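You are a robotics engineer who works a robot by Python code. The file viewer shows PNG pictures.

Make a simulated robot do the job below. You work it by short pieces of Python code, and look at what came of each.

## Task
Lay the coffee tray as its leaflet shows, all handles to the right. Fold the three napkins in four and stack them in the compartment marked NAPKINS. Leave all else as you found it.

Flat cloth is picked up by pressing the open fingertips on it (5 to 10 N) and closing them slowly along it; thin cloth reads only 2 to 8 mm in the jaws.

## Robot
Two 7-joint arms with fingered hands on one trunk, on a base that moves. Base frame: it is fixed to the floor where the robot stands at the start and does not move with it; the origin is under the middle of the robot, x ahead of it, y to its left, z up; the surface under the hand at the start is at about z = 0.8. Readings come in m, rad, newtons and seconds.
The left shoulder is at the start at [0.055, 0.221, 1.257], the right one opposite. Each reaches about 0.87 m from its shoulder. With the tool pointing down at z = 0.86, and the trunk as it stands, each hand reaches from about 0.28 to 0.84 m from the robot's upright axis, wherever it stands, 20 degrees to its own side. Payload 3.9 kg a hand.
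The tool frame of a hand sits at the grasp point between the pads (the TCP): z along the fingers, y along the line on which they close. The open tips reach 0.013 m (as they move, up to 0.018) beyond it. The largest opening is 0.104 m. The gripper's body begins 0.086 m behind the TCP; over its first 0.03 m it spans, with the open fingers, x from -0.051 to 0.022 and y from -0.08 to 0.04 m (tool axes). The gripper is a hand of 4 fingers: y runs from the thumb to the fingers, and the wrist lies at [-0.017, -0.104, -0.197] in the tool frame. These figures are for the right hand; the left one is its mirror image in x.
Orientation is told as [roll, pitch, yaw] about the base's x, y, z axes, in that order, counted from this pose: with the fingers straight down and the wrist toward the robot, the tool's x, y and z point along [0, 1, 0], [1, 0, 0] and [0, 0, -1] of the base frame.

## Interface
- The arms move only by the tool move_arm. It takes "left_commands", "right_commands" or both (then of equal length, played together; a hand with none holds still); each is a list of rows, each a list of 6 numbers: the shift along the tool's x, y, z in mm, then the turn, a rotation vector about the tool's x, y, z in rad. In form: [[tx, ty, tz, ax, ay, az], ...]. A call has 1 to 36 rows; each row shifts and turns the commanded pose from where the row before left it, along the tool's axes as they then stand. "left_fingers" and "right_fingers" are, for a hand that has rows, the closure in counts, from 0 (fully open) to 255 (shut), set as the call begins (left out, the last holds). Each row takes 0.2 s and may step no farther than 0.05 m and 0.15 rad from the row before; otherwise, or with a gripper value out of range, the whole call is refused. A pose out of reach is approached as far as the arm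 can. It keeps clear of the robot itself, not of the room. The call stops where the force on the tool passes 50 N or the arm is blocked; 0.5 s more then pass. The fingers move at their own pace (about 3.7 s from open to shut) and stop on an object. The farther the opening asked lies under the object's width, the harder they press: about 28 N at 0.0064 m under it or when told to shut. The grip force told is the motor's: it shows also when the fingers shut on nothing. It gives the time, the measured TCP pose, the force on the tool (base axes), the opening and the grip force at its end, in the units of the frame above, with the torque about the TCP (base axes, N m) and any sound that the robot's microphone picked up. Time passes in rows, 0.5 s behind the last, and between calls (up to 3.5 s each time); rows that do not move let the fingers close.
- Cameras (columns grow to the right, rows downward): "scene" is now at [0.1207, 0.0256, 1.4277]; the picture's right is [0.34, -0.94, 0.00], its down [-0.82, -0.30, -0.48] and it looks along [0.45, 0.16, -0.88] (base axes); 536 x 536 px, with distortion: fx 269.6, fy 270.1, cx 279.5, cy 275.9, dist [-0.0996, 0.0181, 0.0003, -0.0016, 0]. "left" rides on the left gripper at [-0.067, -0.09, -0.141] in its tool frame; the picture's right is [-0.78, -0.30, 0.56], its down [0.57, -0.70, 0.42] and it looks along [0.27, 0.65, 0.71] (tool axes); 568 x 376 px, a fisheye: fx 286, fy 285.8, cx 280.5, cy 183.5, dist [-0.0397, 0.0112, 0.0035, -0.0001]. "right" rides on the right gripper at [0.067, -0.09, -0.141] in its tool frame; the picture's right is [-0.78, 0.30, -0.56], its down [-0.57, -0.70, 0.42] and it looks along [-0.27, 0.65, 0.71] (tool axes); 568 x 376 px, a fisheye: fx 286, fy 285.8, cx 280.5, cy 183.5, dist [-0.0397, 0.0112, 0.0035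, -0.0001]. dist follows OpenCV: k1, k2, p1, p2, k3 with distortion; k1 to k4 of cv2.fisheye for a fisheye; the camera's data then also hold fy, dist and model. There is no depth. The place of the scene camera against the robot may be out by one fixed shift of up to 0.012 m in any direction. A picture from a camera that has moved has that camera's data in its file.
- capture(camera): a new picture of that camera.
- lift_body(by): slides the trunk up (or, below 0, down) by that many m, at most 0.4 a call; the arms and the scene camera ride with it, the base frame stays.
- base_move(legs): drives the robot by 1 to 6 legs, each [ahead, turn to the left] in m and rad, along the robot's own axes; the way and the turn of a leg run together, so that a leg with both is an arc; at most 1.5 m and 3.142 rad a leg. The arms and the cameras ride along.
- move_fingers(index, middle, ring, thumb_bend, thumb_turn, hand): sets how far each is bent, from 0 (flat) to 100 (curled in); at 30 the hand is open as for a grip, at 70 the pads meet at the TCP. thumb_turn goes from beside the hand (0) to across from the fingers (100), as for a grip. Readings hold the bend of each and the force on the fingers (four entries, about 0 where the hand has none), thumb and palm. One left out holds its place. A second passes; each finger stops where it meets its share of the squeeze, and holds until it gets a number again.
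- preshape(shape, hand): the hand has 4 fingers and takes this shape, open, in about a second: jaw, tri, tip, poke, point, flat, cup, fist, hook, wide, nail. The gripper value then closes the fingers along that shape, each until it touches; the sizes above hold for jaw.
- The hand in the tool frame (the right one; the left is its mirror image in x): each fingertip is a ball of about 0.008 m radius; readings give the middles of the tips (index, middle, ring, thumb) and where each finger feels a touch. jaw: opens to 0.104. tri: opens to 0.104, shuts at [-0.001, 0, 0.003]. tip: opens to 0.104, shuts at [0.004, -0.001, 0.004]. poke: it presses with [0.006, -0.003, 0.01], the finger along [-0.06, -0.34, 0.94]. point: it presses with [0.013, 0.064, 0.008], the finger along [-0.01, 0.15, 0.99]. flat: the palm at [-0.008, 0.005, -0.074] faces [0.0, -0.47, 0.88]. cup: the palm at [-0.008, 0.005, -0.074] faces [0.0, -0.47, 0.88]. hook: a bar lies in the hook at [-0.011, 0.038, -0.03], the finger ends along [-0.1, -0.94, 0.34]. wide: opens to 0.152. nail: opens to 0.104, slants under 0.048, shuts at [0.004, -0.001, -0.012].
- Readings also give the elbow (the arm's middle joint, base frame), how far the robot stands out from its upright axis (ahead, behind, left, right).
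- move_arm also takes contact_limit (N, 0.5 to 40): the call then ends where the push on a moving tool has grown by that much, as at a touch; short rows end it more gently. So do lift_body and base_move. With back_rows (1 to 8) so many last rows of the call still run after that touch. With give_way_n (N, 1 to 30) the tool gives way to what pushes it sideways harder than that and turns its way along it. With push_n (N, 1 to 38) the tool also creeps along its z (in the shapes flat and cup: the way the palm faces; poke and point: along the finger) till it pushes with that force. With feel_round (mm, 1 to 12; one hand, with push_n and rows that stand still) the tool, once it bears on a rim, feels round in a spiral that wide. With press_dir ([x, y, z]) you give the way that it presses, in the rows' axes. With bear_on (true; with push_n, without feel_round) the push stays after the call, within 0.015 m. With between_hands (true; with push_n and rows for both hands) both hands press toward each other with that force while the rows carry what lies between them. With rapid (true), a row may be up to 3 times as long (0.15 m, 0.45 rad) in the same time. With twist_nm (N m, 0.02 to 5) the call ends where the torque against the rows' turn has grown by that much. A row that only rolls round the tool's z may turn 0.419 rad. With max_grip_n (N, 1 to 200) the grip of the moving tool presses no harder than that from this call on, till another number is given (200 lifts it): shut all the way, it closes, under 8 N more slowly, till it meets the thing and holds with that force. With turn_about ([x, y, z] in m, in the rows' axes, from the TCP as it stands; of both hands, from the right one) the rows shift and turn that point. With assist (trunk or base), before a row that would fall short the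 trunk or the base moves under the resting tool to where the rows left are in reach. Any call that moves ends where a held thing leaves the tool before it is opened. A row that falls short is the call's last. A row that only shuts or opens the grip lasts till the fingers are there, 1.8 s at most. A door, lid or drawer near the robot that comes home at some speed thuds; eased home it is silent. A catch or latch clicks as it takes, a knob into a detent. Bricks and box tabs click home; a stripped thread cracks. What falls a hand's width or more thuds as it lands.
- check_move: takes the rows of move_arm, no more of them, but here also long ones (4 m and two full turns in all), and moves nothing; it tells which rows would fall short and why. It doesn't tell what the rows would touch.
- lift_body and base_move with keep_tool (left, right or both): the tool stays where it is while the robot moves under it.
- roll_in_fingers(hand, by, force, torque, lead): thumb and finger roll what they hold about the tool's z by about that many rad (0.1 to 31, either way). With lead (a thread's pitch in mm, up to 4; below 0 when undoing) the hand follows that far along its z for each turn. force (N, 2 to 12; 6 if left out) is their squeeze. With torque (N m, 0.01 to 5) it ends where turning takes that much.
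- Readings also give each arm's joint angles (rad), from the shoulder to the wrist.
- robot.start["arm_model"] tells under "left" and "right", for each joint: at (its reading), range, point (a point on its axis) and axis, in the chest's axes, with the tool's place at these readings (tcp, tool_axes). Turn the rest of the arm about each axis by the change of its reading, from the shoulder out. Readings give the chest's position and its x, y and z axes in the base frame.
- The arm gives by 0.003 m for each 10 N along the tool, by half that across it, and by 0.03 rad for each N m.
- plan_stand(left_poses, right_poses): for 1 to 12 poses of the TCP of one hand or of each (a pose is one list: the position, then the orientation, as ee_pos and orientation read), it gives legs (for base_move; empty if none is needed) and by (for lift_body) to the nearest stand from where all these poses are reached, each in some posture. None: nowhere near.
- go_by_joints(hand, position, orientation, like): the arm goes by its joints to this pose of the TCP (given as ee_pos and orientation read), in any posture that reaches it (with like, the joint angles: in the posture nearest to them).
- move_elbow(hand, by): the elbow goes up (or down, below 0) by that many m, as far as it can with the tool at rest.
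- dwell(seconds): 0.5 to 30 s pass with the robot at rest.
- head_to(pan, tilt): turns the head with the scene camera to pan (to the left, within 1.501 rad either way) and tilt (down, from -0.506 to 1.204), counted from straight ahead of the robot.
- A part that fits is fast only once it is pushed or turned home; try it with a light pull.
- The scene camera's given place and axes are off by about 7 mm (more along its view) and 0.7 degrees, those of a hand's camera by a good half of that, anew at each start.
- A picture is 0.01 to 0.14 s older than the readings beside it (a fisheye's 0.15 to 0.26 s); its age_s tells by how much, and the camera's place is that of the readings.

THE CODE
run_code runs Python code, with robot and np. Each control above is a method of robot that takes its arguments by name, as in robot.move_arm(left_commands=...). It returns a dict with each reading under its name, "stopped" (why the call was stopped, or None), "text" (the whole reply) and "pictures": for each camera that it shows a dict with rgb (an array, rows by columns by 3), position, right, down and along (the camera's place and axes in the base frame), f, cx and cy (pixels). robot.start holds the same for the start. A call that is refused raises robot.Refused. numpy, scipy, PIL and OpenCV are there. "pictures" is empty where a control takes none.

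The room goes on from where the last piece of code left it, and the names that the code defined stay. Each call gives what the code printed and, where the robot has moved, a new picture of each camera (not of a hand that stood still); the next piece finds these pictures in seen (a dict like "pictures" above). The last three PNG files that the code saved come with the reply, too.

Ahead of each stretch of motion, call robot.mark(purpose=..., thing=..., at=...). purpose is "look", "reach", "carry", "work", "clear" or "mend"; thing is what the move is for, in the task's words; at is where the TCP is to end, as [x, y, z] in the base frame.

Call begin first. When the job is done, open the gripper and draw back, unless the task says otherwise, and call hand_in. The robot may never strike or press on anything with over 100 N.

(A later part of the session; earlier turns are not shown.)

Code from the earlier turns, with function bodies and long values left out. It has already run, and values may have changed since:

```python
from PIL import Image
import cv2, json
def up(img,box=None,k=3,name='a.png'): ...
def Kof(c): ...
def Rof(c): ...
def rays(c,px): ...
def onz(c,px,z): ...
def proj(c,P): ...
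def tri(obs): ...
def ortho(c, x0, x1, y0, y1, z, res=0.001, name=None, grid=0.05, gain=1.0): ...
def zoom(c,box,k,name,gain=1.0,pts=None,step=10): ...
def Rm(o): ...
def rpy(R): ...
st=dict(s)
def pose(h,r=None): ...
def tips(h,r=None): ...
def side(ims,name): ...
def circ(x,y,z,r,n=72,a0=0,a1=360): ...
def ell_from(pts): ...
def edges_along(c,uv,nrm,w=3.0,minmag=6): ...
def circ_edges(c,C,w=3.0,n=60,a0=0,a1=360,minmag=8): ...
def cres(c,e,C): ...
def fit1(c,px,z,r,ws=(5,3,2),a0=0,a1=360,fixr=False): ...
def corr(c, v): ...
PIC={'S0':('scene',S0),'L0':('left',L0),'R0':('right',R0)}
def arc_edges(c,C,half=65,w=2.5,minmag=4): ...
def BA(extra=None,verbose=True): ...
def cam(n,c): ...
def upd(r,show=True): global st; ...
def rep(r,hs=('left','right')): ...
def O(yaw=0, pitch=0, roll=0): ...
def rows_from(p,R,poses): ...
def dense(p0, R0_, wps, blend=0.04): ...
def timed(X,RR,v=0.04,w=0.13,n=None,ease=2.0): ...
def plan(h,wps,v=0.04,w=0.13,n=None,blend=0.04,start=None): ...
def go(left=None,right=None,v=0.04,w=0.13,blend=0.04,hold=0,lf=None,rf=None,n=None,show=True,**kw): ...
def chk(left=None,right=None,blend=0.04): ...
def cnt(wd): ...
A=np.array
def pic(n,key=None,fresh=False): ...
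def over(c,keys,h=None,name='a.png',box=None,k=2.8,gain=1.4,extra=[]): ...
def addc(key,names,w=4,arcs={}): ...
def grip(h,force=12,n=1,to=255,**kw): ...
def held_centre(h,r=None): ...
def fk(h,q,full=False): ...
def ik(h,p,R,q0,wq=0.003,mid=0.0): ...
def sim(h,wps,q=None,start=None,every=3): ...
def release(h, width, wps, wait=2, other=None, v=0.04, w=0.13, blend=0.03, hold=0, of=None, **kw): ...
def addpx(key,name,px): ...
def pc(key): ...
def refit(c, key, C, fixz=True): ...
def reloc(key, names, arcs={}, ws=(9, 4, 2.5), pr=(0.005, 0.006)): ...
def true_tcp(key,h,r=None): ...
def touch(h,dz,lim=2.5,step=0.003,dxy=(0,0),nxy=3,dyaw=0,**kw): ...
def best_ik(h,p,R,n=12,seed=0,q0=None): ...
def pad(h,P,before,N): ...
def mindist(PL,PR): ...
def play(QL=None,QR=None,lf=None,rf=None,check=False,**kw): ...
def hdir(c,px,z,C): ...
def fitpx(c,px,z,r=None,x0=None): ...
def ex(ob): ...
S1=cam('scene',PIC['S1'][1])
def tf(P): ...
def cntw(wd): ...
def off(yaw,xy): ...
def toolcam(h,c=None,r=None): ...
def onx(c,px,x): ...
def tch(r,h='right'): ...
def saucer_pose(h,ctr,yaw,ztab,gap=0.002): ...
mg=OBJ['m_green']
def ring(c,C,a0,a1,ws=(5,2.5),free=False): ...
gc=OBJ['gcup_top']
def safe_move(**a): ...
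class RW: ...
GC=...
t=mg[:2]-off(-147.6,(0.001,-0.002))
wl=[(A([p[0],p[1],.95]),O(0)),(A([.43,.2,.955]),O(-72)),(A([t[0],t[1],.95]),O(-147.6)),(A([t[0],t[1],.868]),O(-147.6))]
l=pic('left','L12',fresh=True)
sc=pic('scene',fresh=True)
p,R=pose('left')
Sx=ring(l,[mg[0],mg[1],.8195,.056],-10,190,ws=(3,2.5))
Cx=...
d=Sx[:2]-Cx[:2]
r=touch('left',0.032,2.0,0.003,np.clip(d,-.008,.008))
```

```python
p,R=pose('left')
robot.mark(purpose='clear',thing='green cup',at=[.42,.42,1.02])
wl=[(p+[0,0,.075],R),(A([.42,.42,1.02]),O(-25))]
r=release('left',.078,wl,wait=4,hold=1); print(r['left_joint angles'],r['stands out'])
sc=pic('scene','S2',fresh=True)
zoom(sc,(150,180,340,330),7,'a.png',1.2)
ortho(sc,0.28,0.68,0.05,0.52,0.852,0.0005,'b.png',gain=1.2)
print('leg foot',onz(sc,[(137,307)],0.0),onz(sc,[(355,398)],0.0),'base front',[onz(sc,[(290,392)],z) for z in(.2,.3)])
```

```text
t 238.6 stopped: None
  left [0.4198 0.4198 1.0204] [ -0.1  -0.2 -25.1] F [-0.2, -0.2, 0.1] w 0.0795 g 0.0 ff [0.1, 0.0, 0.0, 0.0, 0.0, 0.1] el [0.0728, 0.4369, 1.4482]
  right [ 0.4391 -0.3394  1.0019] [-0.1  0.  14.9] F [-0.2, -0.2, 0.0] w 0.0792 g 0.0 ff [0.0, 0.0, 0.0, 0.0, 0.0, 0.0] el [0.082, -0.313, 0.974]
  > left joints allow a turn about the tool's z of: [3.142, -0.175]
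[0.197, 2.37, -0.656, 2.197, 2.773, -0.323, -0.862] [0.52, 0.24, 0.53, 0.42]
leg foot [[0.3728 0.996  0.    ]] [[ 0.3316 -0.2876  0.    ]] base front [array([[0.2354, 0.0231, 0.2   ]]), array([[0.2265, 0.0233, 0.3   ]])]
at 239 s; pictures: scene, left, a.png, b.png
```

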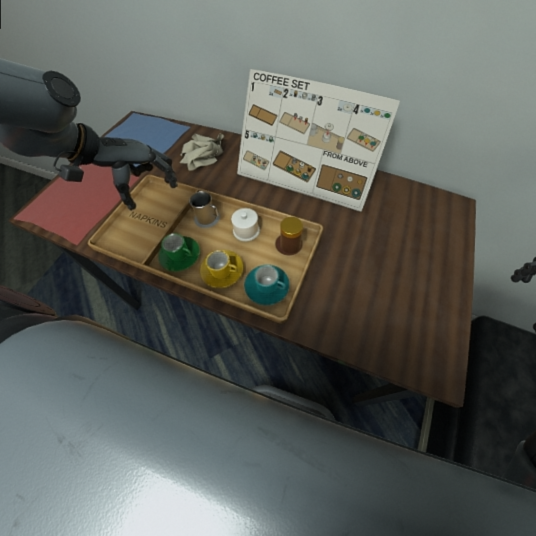

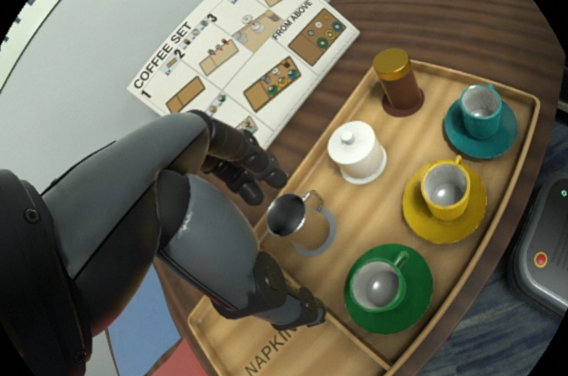

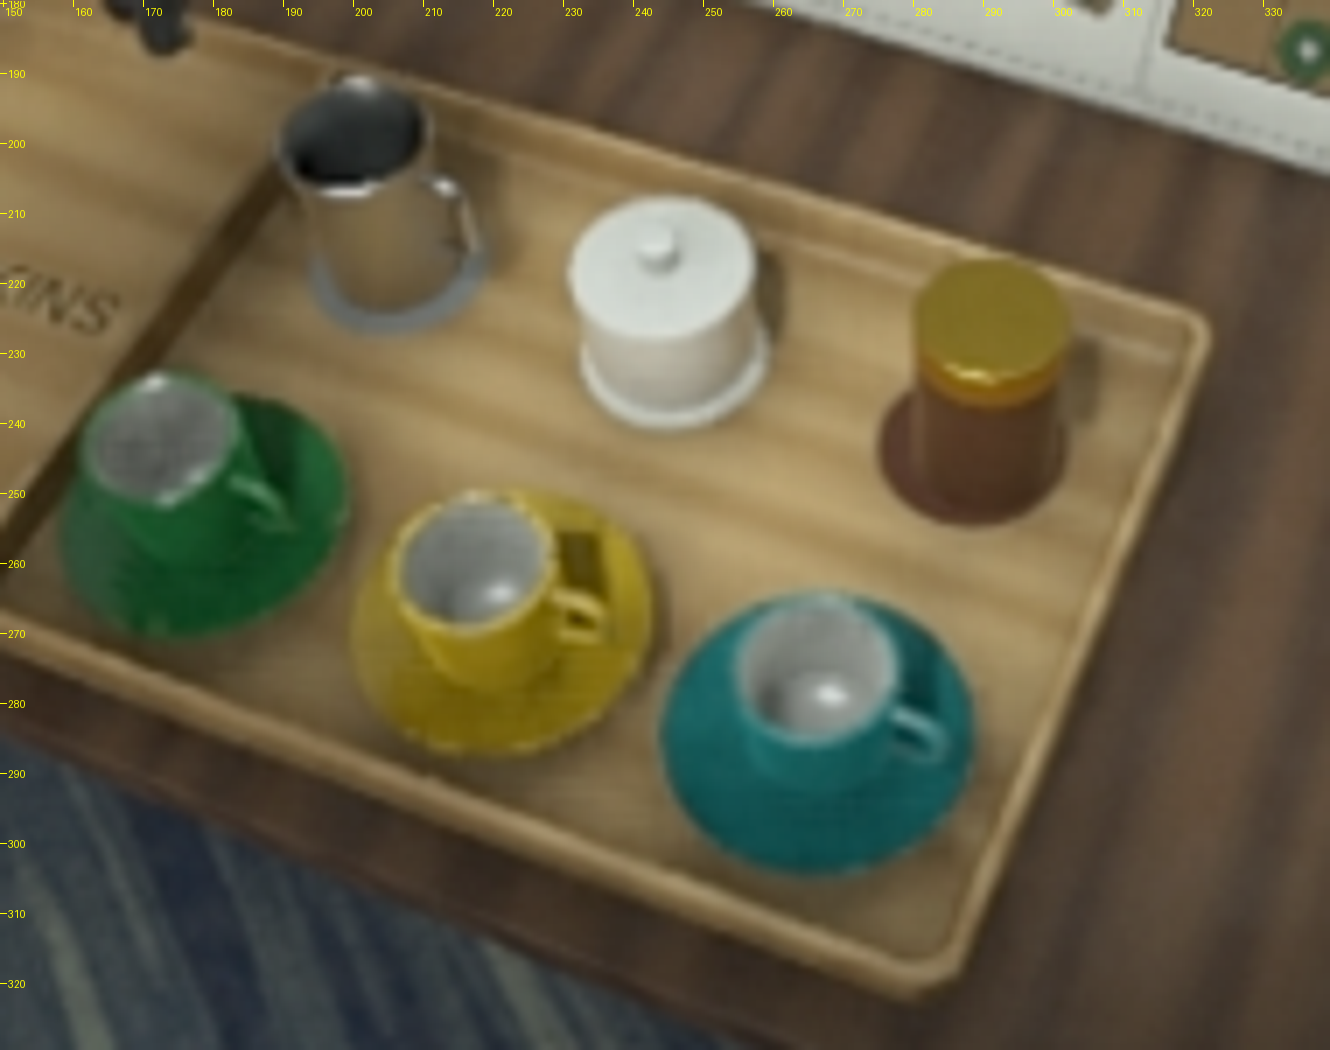

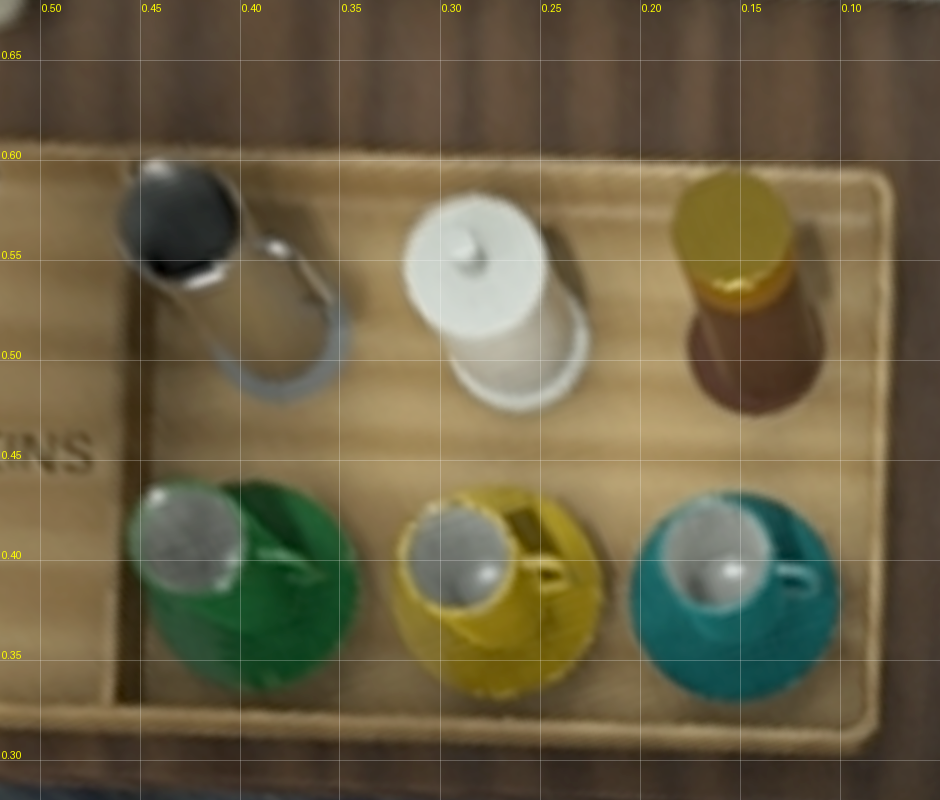

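```python
robot.mark(purpose='look',thing='floor on the way to the napkins',at=[.42,.42,1.02])
r=upd(robot.move_elbow(hand='left',by=-0.36)); print(r['left_joint angles'],r['stands out'])
r=upd(robot.head_to(pan=1.25,tilt=0.85),False)
sc=pic('scene','S3',fresh=True); zoom(sc,(0,0,536,536),2.4,'a.png',1.4,step=40)
```

```text
t 241.6 stopped: None
  left [0.4203 0.4201 1.0198] [ -0.1  -0.2 -25. ] F [-0.3, 0.0, 0.4] w 0.0795 g 0.1 ff [0.1, 0.0, 0.0, 0.0, 0.1, 0.0] el [-0.015, 0.4861, 1.276]
  right [ 0.4389 -0.3392  1.0018] [-0.1 -0.1 14.9] F [0.0, -0.3, 0.6] w 0.0792 g 0.0 ff [0.1, 0.0, 0.1, 0.0, 0.1, 0.0] el [0.081, -0.313, 0.9748]
  > left hand out of reach, approached as far as the arm can: row 1
[2.103, 2.416, -2.363, 2.306, 1.578, -0.792, -0.218] [0.52, 0.24, 0.55, 0.42]
at 243 s; pictures: scene, a.png
```

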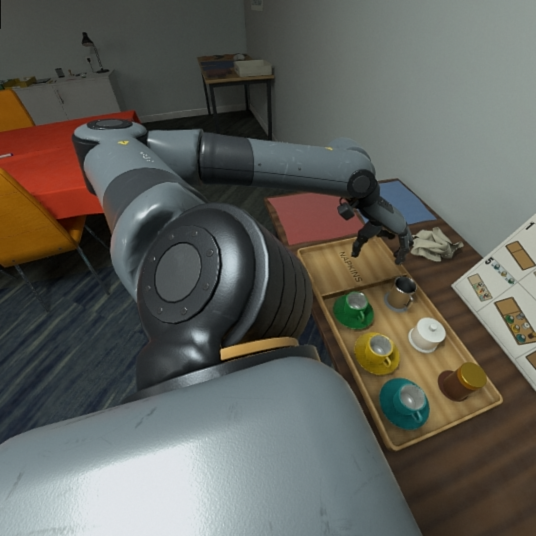

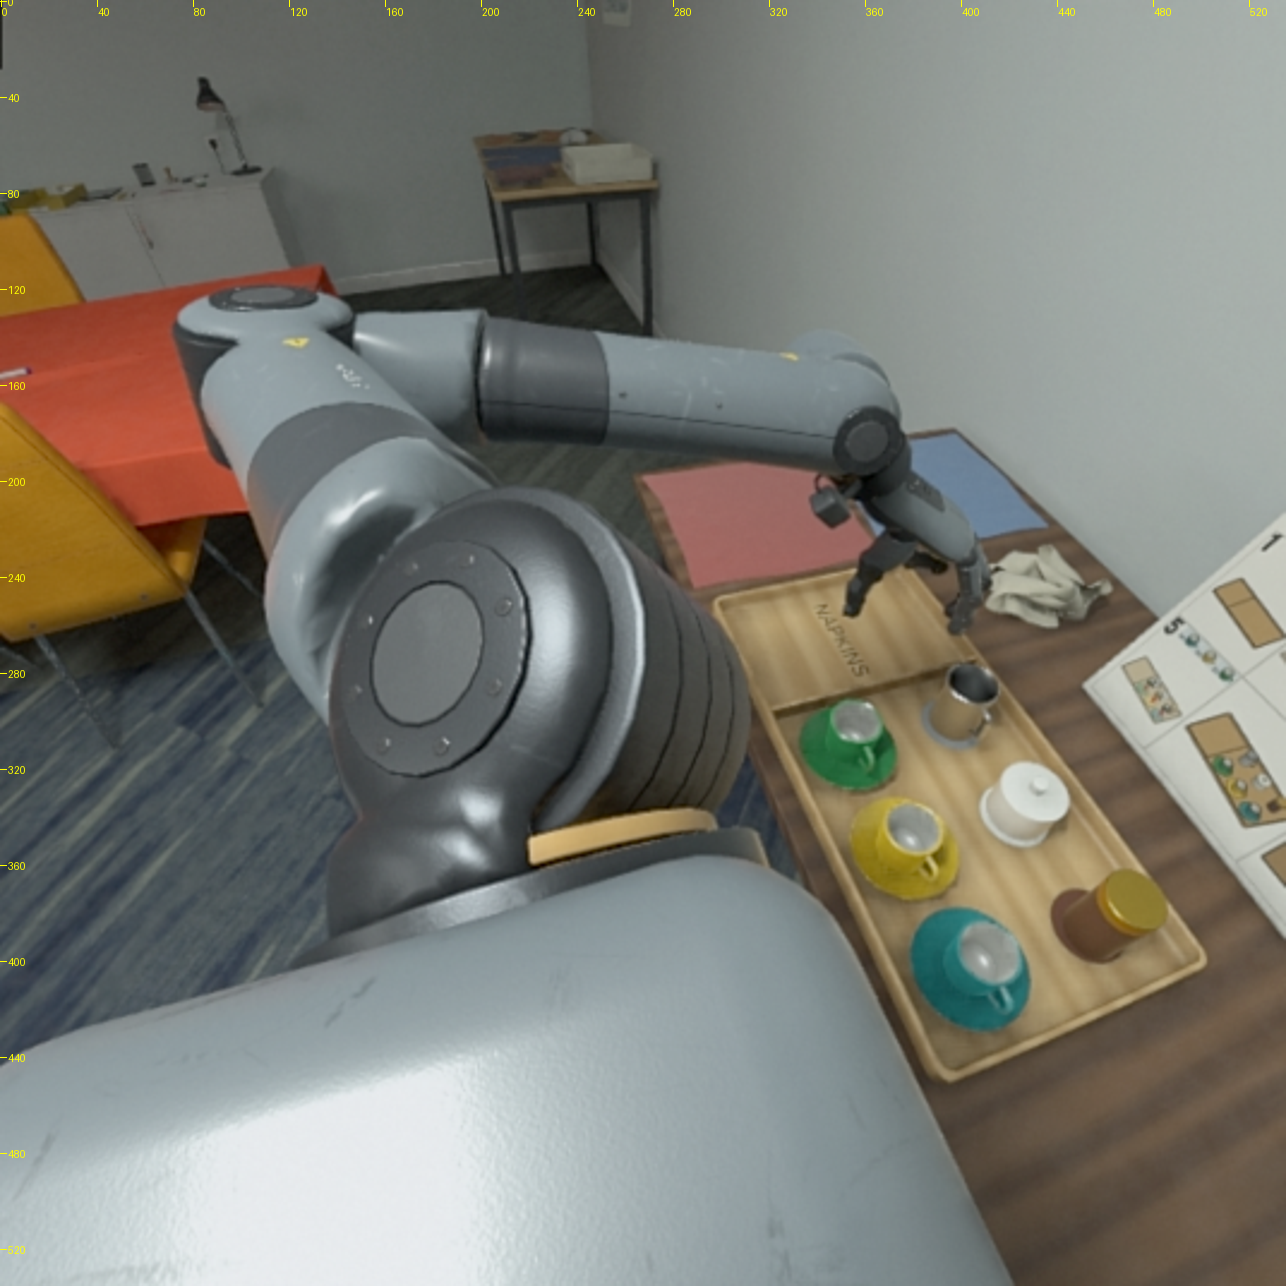

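```python
print('chair feet',onz(sc,[(108,293),(49,311),(110,249)],0.0),'chair back',onz(sc,[(80,243),(2,266)],0.45),'red table',onz(sc,[(134,111),(100,212),(60,217)],0.75),onz(sc,[(100,213),(60,218)],0.6))
S2=cam('scene',PIC['S2'][1])
ortho(S1,0.28,1.02,0.45,1.12,0.801,0.0008,'a.png',gain=1.2); ortho(sc,0.28,1.02,0.45,1.12,0.801,0.0008,'b.png',gain=1.2)
ql=A(st['left_joint angles'])
for tgt,yaw in(([.42,.36,1.02],-15),([.45,.30,1.03],-15)):
  for seed in([-.3,.7,-.1,2.2,.6,-1.3,.2],[0,1.1,-.5,2.2,.6,-1.0,.5]):
    qn,e=ik('left',A(tgt),O(yaw),A(seed),wq=.002); print(qn.round(2),round(e,4),fk('left',qn,True)[2][3].round(2))
    print('   ',[fk('left',ql+(qn-ql)*t)[0].round(2).tolist() for t in np.linspace(0,1,9)])
```

```text
chair feet [[-0.7089  1.5032  0.    ]
 [-1.1083  1.4712  0.    ]
 [-0.7368  1.9798  0.    ]] chair back [[-0.6624  1.5059  0.45  ]
 [-1.0899  1.4619  0.45  ]] red table [[-0.3078  2.7522  0.75  ]
 [-0.3795  1.2743  0.75  ]
 [-0.5637  1.3066  0.75  ]] [[-0.48    1.523   0.6   ]
 [-0.7036  1.5622  0.6   ]]
[-0.3   0.74  0.36  2.46  0.94 -1.48  0.08] 0.0 [0.02 0.42 1.05]
    [[0.42, 0.42, 1.02], [0.43, 0.44, 1.05], [0.46, 0.4, 1.05], [0.48, 0.33, 1.04], [0.48, 0.25, 1.02], [0.48, 0.2, 1.03], [0.48, 0.19, 1.04], [0.47, 0.25, 1.04], [0.42, 0.36, 1.02]]
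[-0.42  0.95  0.38  2.46  1.03 -1.29  0.18] 0.0 [-0.    0.46  1.1 ]
    [[0.42, 0.42, 1.02], [0.43, 0.44, 1.04], [0.45, 0.41, 1.05], [0.47, 0.35, 1.03], [0.47, 0.28, 1.01], [0.47, 0.23, 1.01], [0.46, 0.22, 1.02], [0.46, 0.26, 1.02], [0.42, 0.36, 1.02]]
[-0.13  0.78  0.14  2.47  0.81 -1.52  0.26] 0.0 [0.06 0.43 1.05]
    [[0.42, 0.42, 1.02], [0.43, 0.44, 1.04], [0.45, 0.41, 1.05], [0.47, 0.34, 1.04], [0.48, 0.27, 1.03], [0.48, 0.2, 1.02], [0.48, 0.18, 1.03], [0.48, 0.21, 1.04], [0.45, 0.3, 1.03]]
[-0.23  1.1   0.15  2.47  0.94 -1.27  0.43] 0.0 [0.05 0.48 1.12]
    [[0.42, 0.42, 1.02], [0.42, 0.44, 1.04], [0.44, 0.42, 1.05], [0.46, 0.37, 1.04], [0.47, 0.31, 1.02], [0.47, 0.25, 1.01], [0.47, 0.22, 1.01], [0.46, 0.24, 1.02], [0.45, 0.3, 1.03]]
at 243 s; pictures: a.png, b.png
```

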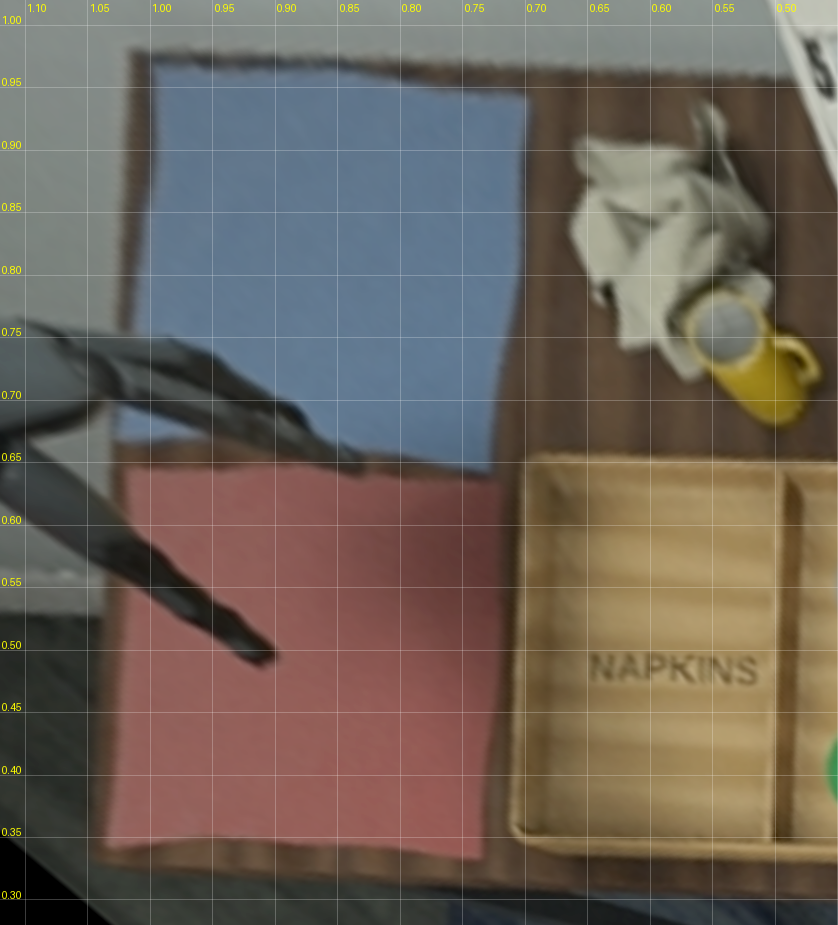

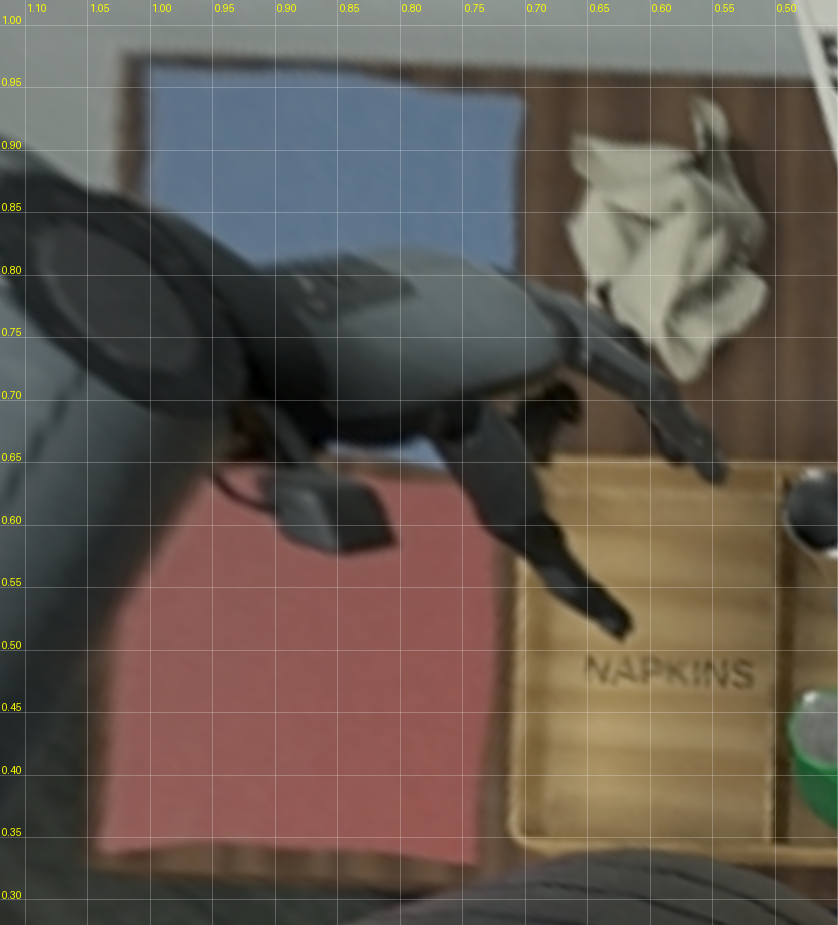

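```python
tgt=A([.44,.33,1.02]); qn,e=ik('left',tgt,O(-15),A([-.3,.8,.1,2.3,.7,-1.3,.2]),wq=.002); print(qn.round(2),e)
robot.mark(purpose='reach',thing='napkins',at=[.52,1.09,1.02])
r=upd(robot.go_by_joints(hand='left',position=tgt.tolist(),orientation=[0,0,float(np.radians(-15))],like=qn.tolist())); print(r['left_joint angles'],r['stands out'])
r=upd(robot.head_to(pan=0.1,tilt=0.95),False)
r=upd(robot.base_move(legs=[[0,1.573],[0.70,0],[0.11,-1.603]])); print(r['robot x, y, heading'],r['chest position'])
```

```text
[-0.24  0.83  0.24  2.45  0.89 -1.43  0.21] 9.127761293102991e-06
t 247.9 stopped: None
  left [0.44   0.33   1.0204] [  0.2   0.1 -15.1] F [-0.1, -0.1, 0.0] w 0.0795 g 0.1 ff [0.0, 0.1, 0.1, 0.0, 0.0, 0.0] el [0.0349, 0.443, 1.0639]
  right [ 0.4392 -0.3395  1.0018] [-0.1  0.  14.9] F [0.4, -0.5, 0.5] w 0.0792 g 0.1 ff [0.1, 0.0, 0.0, 0.0, 0.0, 0.0] el [0.081, -0.313, 0.9748]
[-0.239, 0.838, 0.237, 2.452, 0.895, -1.428, 0.209] [0.52, 0.24, 0.52, 0.42]
t 261.3 stopped: None
  left [0.5158 1.0846 1.0195] [  0.    0.  -16.6] F [-0.4, -0.1, -0.1] w 0.0795 g 0.1 ff [0.0, 0.0, 0.1, 0.1, 0.0, 0.1] el [0.113, 1.207, 1.0629]
  right [0.497  0.4158 1.0022] [-0.1  0.  13.5] F [0.1, -0.3, 0.2] w 0.0792 g 0.1 ff [0.1, 0.1, 0.1, 0.1, 0.0, 0.0] el [0.1399, 0.4511, 0.9751]
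[0.0686, 0.7669, -0.027] [0.0673, 0.7667, 1.2511]
at 261 s; pictures: scene, right, left
```

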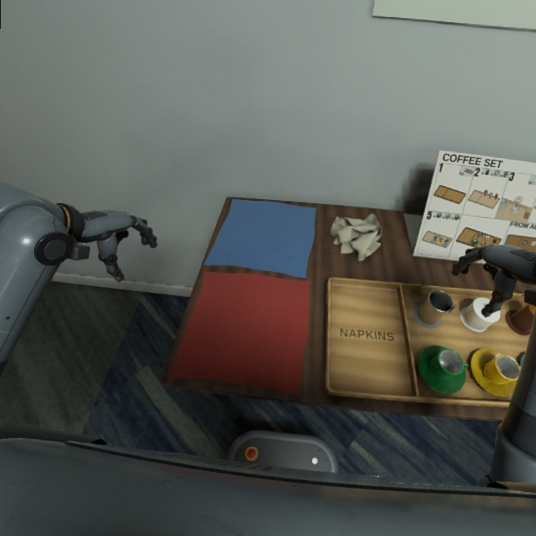

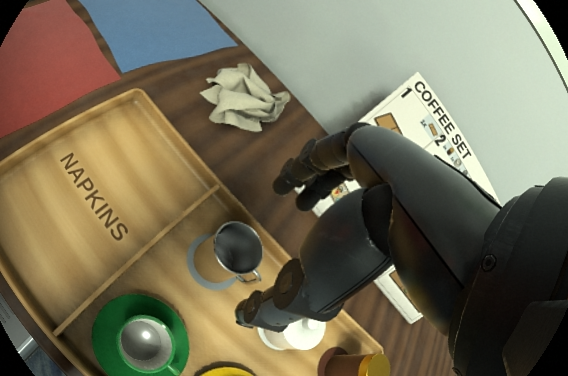

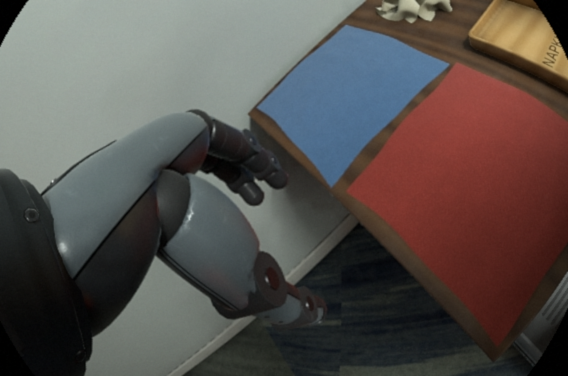

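```python
sc=pic('scene','S4'); l=pic('left','L13'); c=pic('right','R14')
def tops(cs,name,x0=0.28,x1=1.02,y0=0.45,y1=1.10,z=0.801,res=0.001,gain=1.3):
    ims=[]
    for i,k in enumerate(cs):
        ortho(k,x0,x1,y0,y1,z,res,'_t.png',gain=gain); ims.append(Image.open('_t.png').copy())
    import os; os.remove('_t.png'); side(ims,name)
tops([sc,l,c],'a.png',res=0.0011)
zoom(c,(185,50,305,145),10,'b.png',1.0)
zoom(sc,(320,200,395,270),12,'c.png',1.2)
```

```text
at 261 s; pictures: a.png, b.png, c.png
```

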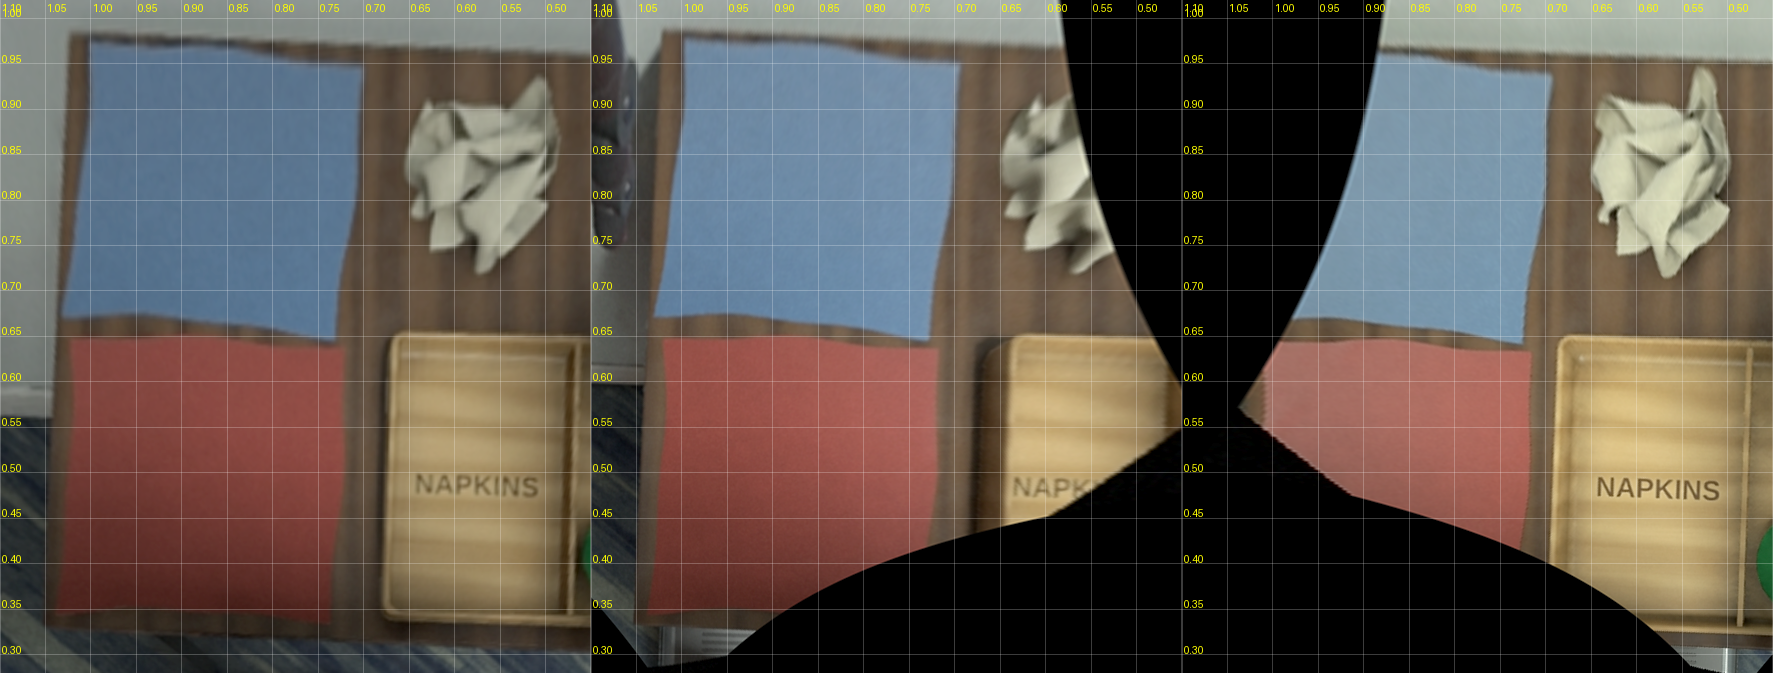

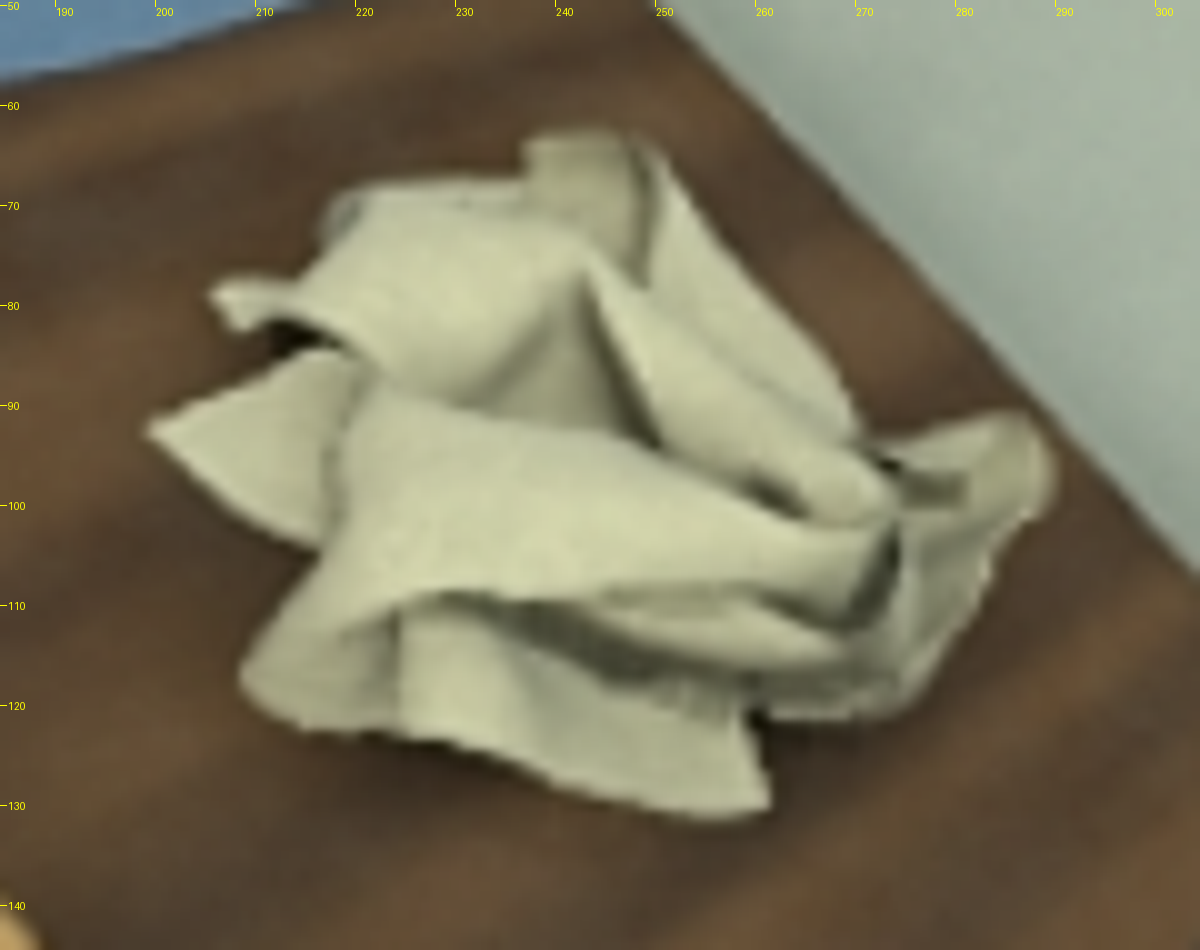

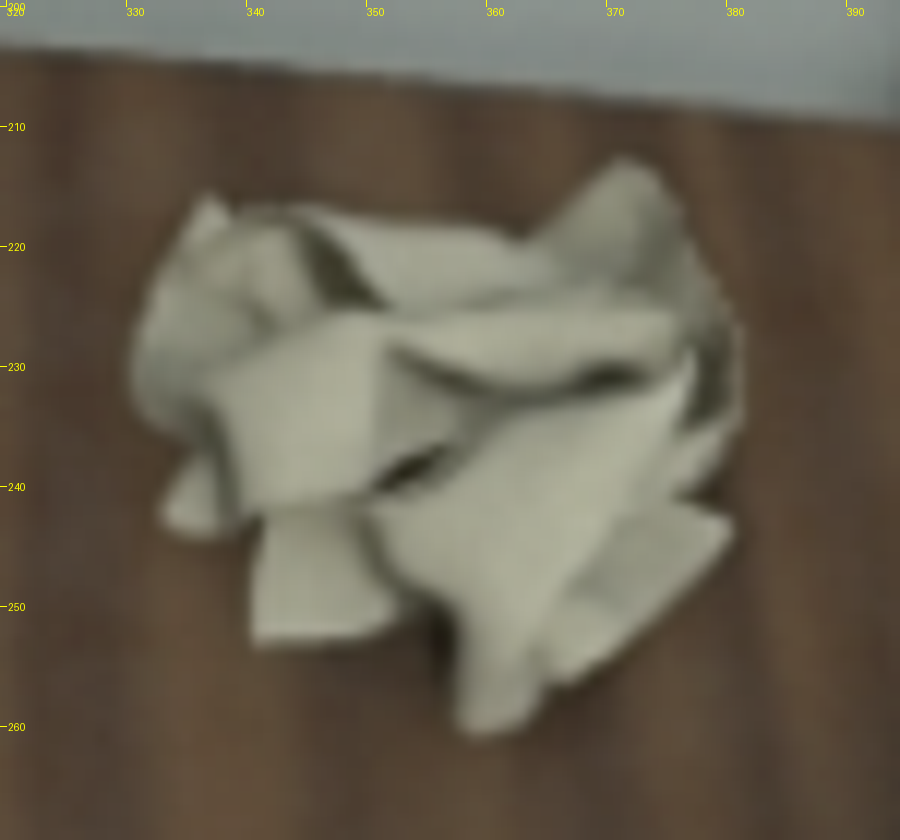

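```python
def cmask(im,col):
    f=im.astype(float); r,g,b=f[...,0],f[...,1],f[...,2]; s_=r+g+b+1e-6
    if col=='red': m=((r-g)/s_>0.17)&((g-b)/s_<0.045)&(s_>40)
    elif col=='blue': m=((b-r)/s_>0.085)&(s_>120)
    else: m=((r-g)/s_<0.035)&((g-b)/s_>0.018)&(s_>200)
    return m
def outline(c,col,x0=0.31,x1=1.0,y0=0.45,y1=1.07,z=0.801,res=0.001,near=None):
    im=ortho(c,x0,x1,y0,y1,z,res); m=cmask(cv2.GaussianBlur(im,(0,0),0.8),col).astype(np.uint8)
    m=cv2.morphologyEx(m,cv2.MORPH_OPEN,np.ones((3,3)))
    cs,_=cv2.findContours(m,cv2.RETR_EXTERNAL,cv2.CHAIN_APPROX_NONE); k=max(cs,key=cv2.contourArea)[:,0,:]
    return np.c_[x1-k[:,1]*res,y1-k[:,0]*res]
def corners(P):
    return {n:P[np.argmax(P@A(d))] for n,d in(('NL',(-1,1)),('NR',(-1,-1)),('FR',(1,-1)),('FL',(1,1)))}
def span(P,ax,at,tol=0.003):
    q=P[np.abs(P[:,1-ax]-at)<tol][:,ax]; m=(q.min()+q.max())/2; return q[q<m].mean(),q[q>m].mean()
PRd=outline(sc,'red'); print(corners(PRd))
for y in(0.75,0.80,0.87,0.95,1.0): a,b=span(PRd,0,y); print(y,round(a,4),round(b,4),round((a+b)/2,4))
print(span(PRd,1,0.49))
PBl=outline(sc,'blue'); print(corners(PBl))
RP=A([.4872,.755]); LP=A([.4935,.992]); yaw=np.degrees(np.arctan2(*(LP-RP)[::-1]))-90; print(yaw)
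wr=[(A([RP[0],RP[1],.93]),O(yaw,-1.3)),(A([RP[0],RP[1],.81]),O(yaw,-1.3))]; wl=[(A([LP[0],LP[1],.93]),O(yaw,-1.3)),(A([LP[0],LP[1],.81]),O(yaw,-1.3))]
chk(left=wl,right=wr); q=sim('right',wr,every=4); q=sim('left',wl,every=4)
```

```text
{'NL': array([0.366, 0.992]), 'NR': array([0.359, 0.743]), 'FR': array([0.637, 0.73 ]), 'FL': array([0.643, 1.019])}
0.75 0.3757 0.6377 0.5067
0.8 0.3779 0.6388 0.5084
0.87 0.368 0.648 0.508
0.95 0.3722 0.6471 0.5097
1.0 0.3931 0.6476 0.5203
(np.float64(0.7248000000000001), np.float64(1.0224))
{'NL': array([0.674, 1.029]), 'NR': array([0.649, 0.734]), 'FR': array([0.944, 0.705]), 'FL': array([0.973, 0.997])}
-1.5226937803211626
14 every row is in reach
left fingertips at the last pose, as now bent (base frame): [[0.539, 0.98, 0.807], [0.541, 1.002, 0.807], [0.486, 1.022, 0.864], [0.446, 0.993, 0.806]]
right fingertips at the last pose, as now bent (base frame): [[0.534, 0.765, 0.807], [0.534, 0.743, 0.807], [0.479, 0.725, 0.864], [0.44, 0.756, 0.806]]
0 [0.497 0.425 1.001] [-0. -0. 13.] [-0.12  0.4   0.24  2.43  0.63 -1.67 -0.06] 0.0001 [0.12 0.42 0.99]
4 [0.493 0.564 0.971] [-0. -1.  7.] [-0.15  0.39 -0.33  2.5   0.12 -1.58  0.36] 0.0001 [0.11 0.44 0.98]
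8 [0.488 0.713 0.939] [-0. -1.  0.] [-0.07  0.11 -0.8   2.24 -0.41 -1.6   0.64] 0.0 [0.13 0.53 0.96]
12 [0.487 0.755 0.819] [-0. -1. -2.] [-0.07  0.2  -0.93  1.91 -0.47 -1.32  0.97] 0.0 [0.13 0.51 0.96]
13 [0.487 0.755 0.81 ] [-0. -1. -2.] [-0.05  0.22 -0.95  1.89 -0.47 -1.3   1.  ] 0.0 [0.13 0.5  0.96]
0 [0.514 1.079 1.014] [  0.  -0. -16.] [-0.27  0.88  0.21  2.46  0.87 -1.38  0.26] 0.0001 [0.11 1.21 1.07]
4 [0.494 0.995 0.916] [-0. -1. -2.] [-0.32  0.69 -0.33  2.44  0.13 -1.28  0.65] 0.0001 [0.08 1.16 1.03]
8 [0.494 0.992 0.81 ] [-0. -1. -2.] [-0.36  0.64 -0.46  2.17 -0.04 -0.99  0.71] 0.0 [0.07 1.15 1.02]
at 261 s; pictures: scene
```

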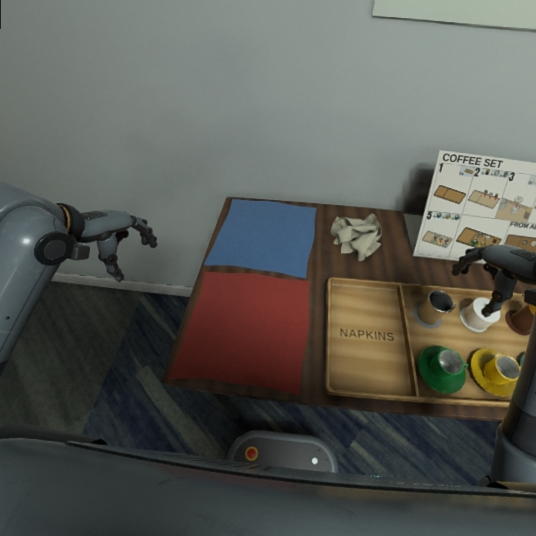

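```python
sc=pic('scene','S5',fresh=True); cl=pic('left','L15',fresh=True); cr=pic('right','R15',fresh=True)
zoom(sc,(0,0,536,536),2,'a.png',gain=1.2,step=50)
tops([sc],'b.png',res=0.0008)
side([Image.fromarray(cl['rgb']),Image.fromarray(cr['rgb'])],'c.png')
```

```text
at 261 s; pictures: a.png, b.png, c.png
```

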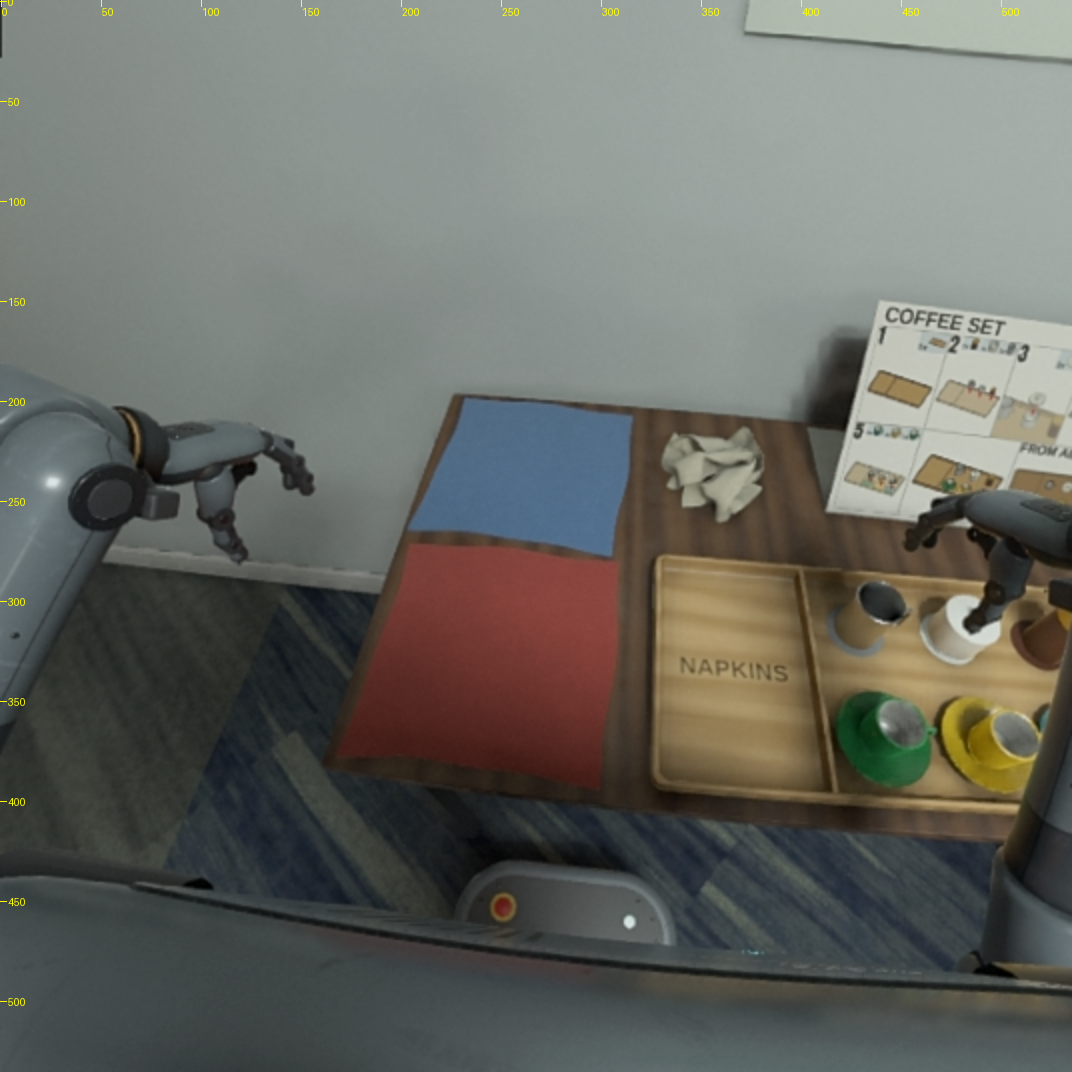

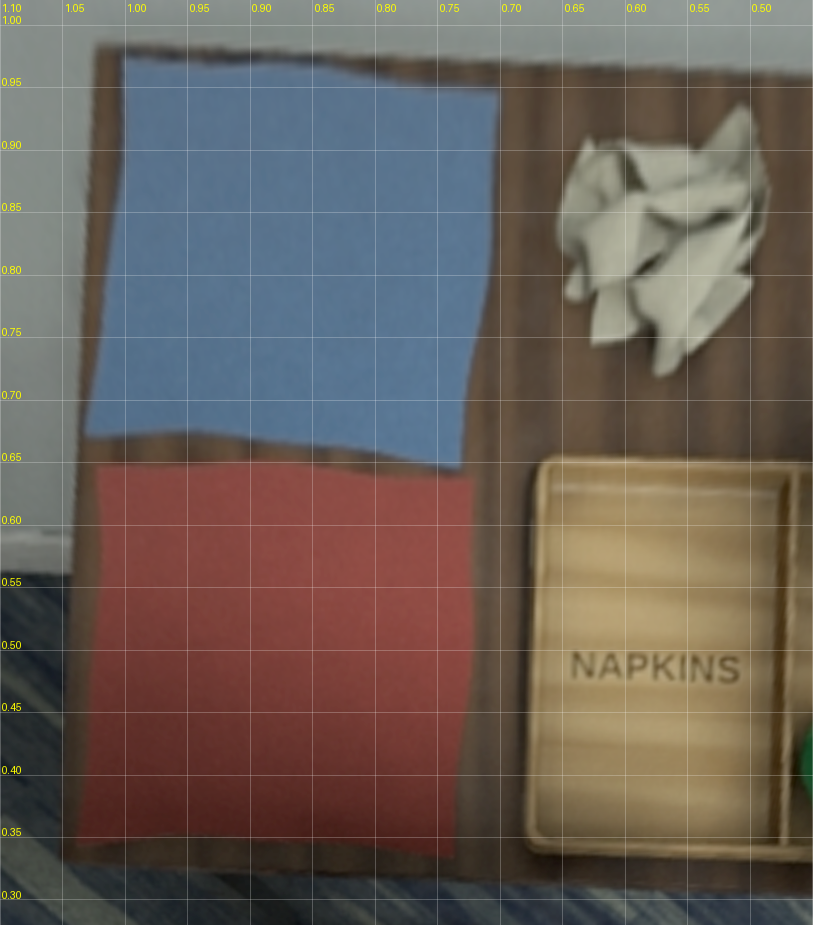

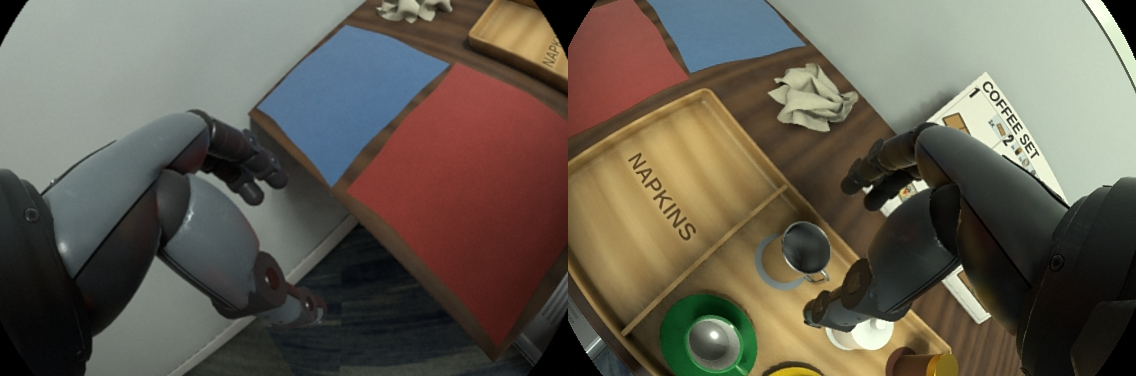

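```python
RP=A([0.4872,0.755]); LP=A([0.4935,0.992])
R1=O(-1.5,-1.3)
wl=[(A([0.497,1.0,0.90]),R1),(A([*LP,0.835]),R1)]
wr=[(A([0.49,0.62,0.985]),O(5,-1)),(A([0.4872,0.75,0.90]),R1),(A([*RP,0.835]),R1)]
N=max(len(plan('left',wl)),len(plan('right',wr)))
print(N,mindist(plan('left',wl,n=N),plan('right',wr,n=N)))
sim('right',wr); sim('left',wl)
chk(left=wl,right=wr)
```

```text
13 [0.64 0.6  0.56 0.51 0.46 0.42 0.37 0.33 0.29 0.26 0.24 0.24 0.24]
0 [0.497 0.425 1.002] [-0. -0. 13.] [-0.12  0.4   0.24  2.43  0.63 -1.67 -0.06] 0.0001 [0.12 0.42 0.99]
3 [0.493 0.53  0.993] [-0. -1.  9.] [-0.12  0.24 -0.15  2.51  0.19 -1.69  0.13] 0.0003 [0.12 0.48 0.97]
6 [0.49  0.641 0.971] [-0. -1.  4.] [-0.12  0.13 -0.58  2.41 -0.24 -1.64  0.39] 0.0001 [0.12 0.52 0.96]
9 [0.488 0.736 0.907] [-0. -1. -1.] [-0.1   0.09 -0.85  2.13 -0.48 -1.51  0.72] 0.0 [0.12 0.54 0.96]
12 [0.487 0.755 0.835] [ 0. -1. -2.] [-0.07  0.18 -0.92  1.95 -0.48 -1.35  0.93] 0.0 [0.13 0.51 0.96]
0 [0.515 1.08  1.013] [  0.  -0. -16.] [-0.27  0.88  0.21  2.46  0.87 -1.37  0.26] 0.0001 [0.11 1.21 1.07]
3 [0.502 1.024 0.934] [ 0. -1. -6.] [-0.33  0.76 -0.18  2.46  0.34 -1.26  0.54] 0.0001 [0.08 1.18 1.04]
6 [0.494 0.993 0.844] [ 0. -1. -2.] [-0.37  0.62 -0.41  2.27  0.01 -1.08  0.65] 0.0 [0.07 1.15 1.02]
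7 [0.494 0.992 0.835] [ 0. -1. -2.] [-0.37  0.63 -0.42  2.24 -0.01 -1.06  0.67] 0.0 [0.06 1.15 1.02]
13 every row is in reach
left fingertips at the last pose, as now bent (base frame): [[0.539, 0.98, 0.832], [0.541, 1.002, 0.832], [0.486, 1.022, 0.889], [0.445, 0.993, 0.831]]
right fingertips at the last pose, as now bent (base frame): [[0.534, 0.765, 0.832], [0.534, 0.742, 0.832], [0.478, 0.725, 0.889], [0.44, 0.756, 0.831]]
at 261 s; pictures: scene
```

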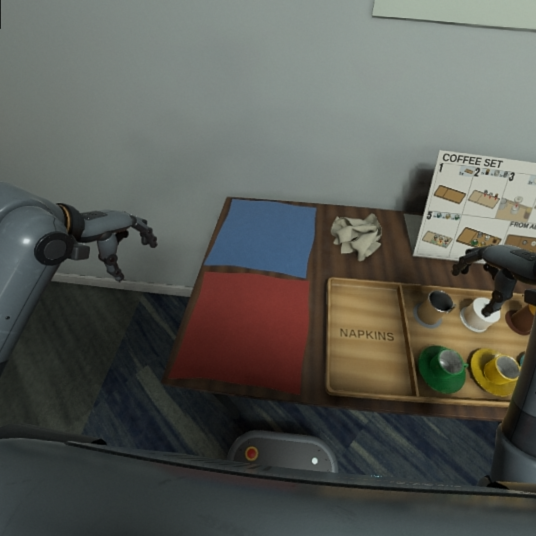

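```python
robot.mark(purpose='reach',thing='red napkin',at=[0.49,0.873,0.812])
r=go(left=wl,right=wr,lf=cnt(0.042),rf=cnt(0.042))
tch(r,'left'); tch(r,'right')
sc=pic('scene','S6',fresh=True); cl=pic('left','L16',fresh=True); cr=pic('right','R16',fresh=True)
tops([sc,cl,cr],'b.png',x0=0.28,x1=0.72,y0=0.66,y1=1.08,res=0.001,gain=1.5)
side([Image.fromarray(cl['rgb']),Image.fromarray(cr['rgb'])],'c.png')
```

```text
t 264.3 stopped: None
  left [0.4933 0.9918 0.835 ] [-0.2 -1.1 -1.4] F [0.0, 0.0, 0.3] w 0.0415 g 0.1 ff [0.0, 0.0, 0.0, 0.1, 0.1, 0.0] el [0.0608, 1.135, 1.013]
  right [0.4874 0.7543 0.835 ] [ 0.2 -1.1 -1.4] F [0.1, 0.0, 0.4] w 0.0408 g 0.0 ff [0.0, 0.0, 0.1, 0.1, 0.0, 0.0] el [0.1372, 0.5021, 0.9629]
  > left joints allow a turn about the tool's z of: [4.363, -0.873]
  > right joints allow a turn about the tool's z of: [0.698, -4.887]
   tips [[-0.0087, 0.0281, 0.0043], [0.0113, 0.028, 0.0035], [0.0299, -0.0073, -0.0544], [0.0, -0.0292, 0.0033]] [54.0, 54.0, 95.0, 54.0, 100.0] []
   tips [[0.0087, 0.0281, 0.0045], [-0.0109, 0.0283, 0.0036], [-0.0296, -0.0067, -0.0539], [-0.0002, -0.0303, 0.0037]] [54.0, 54.0, 95.0, 54.0, 100.0] []
at 264 s; pictures: scene, right, left, b.png, c.png
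```

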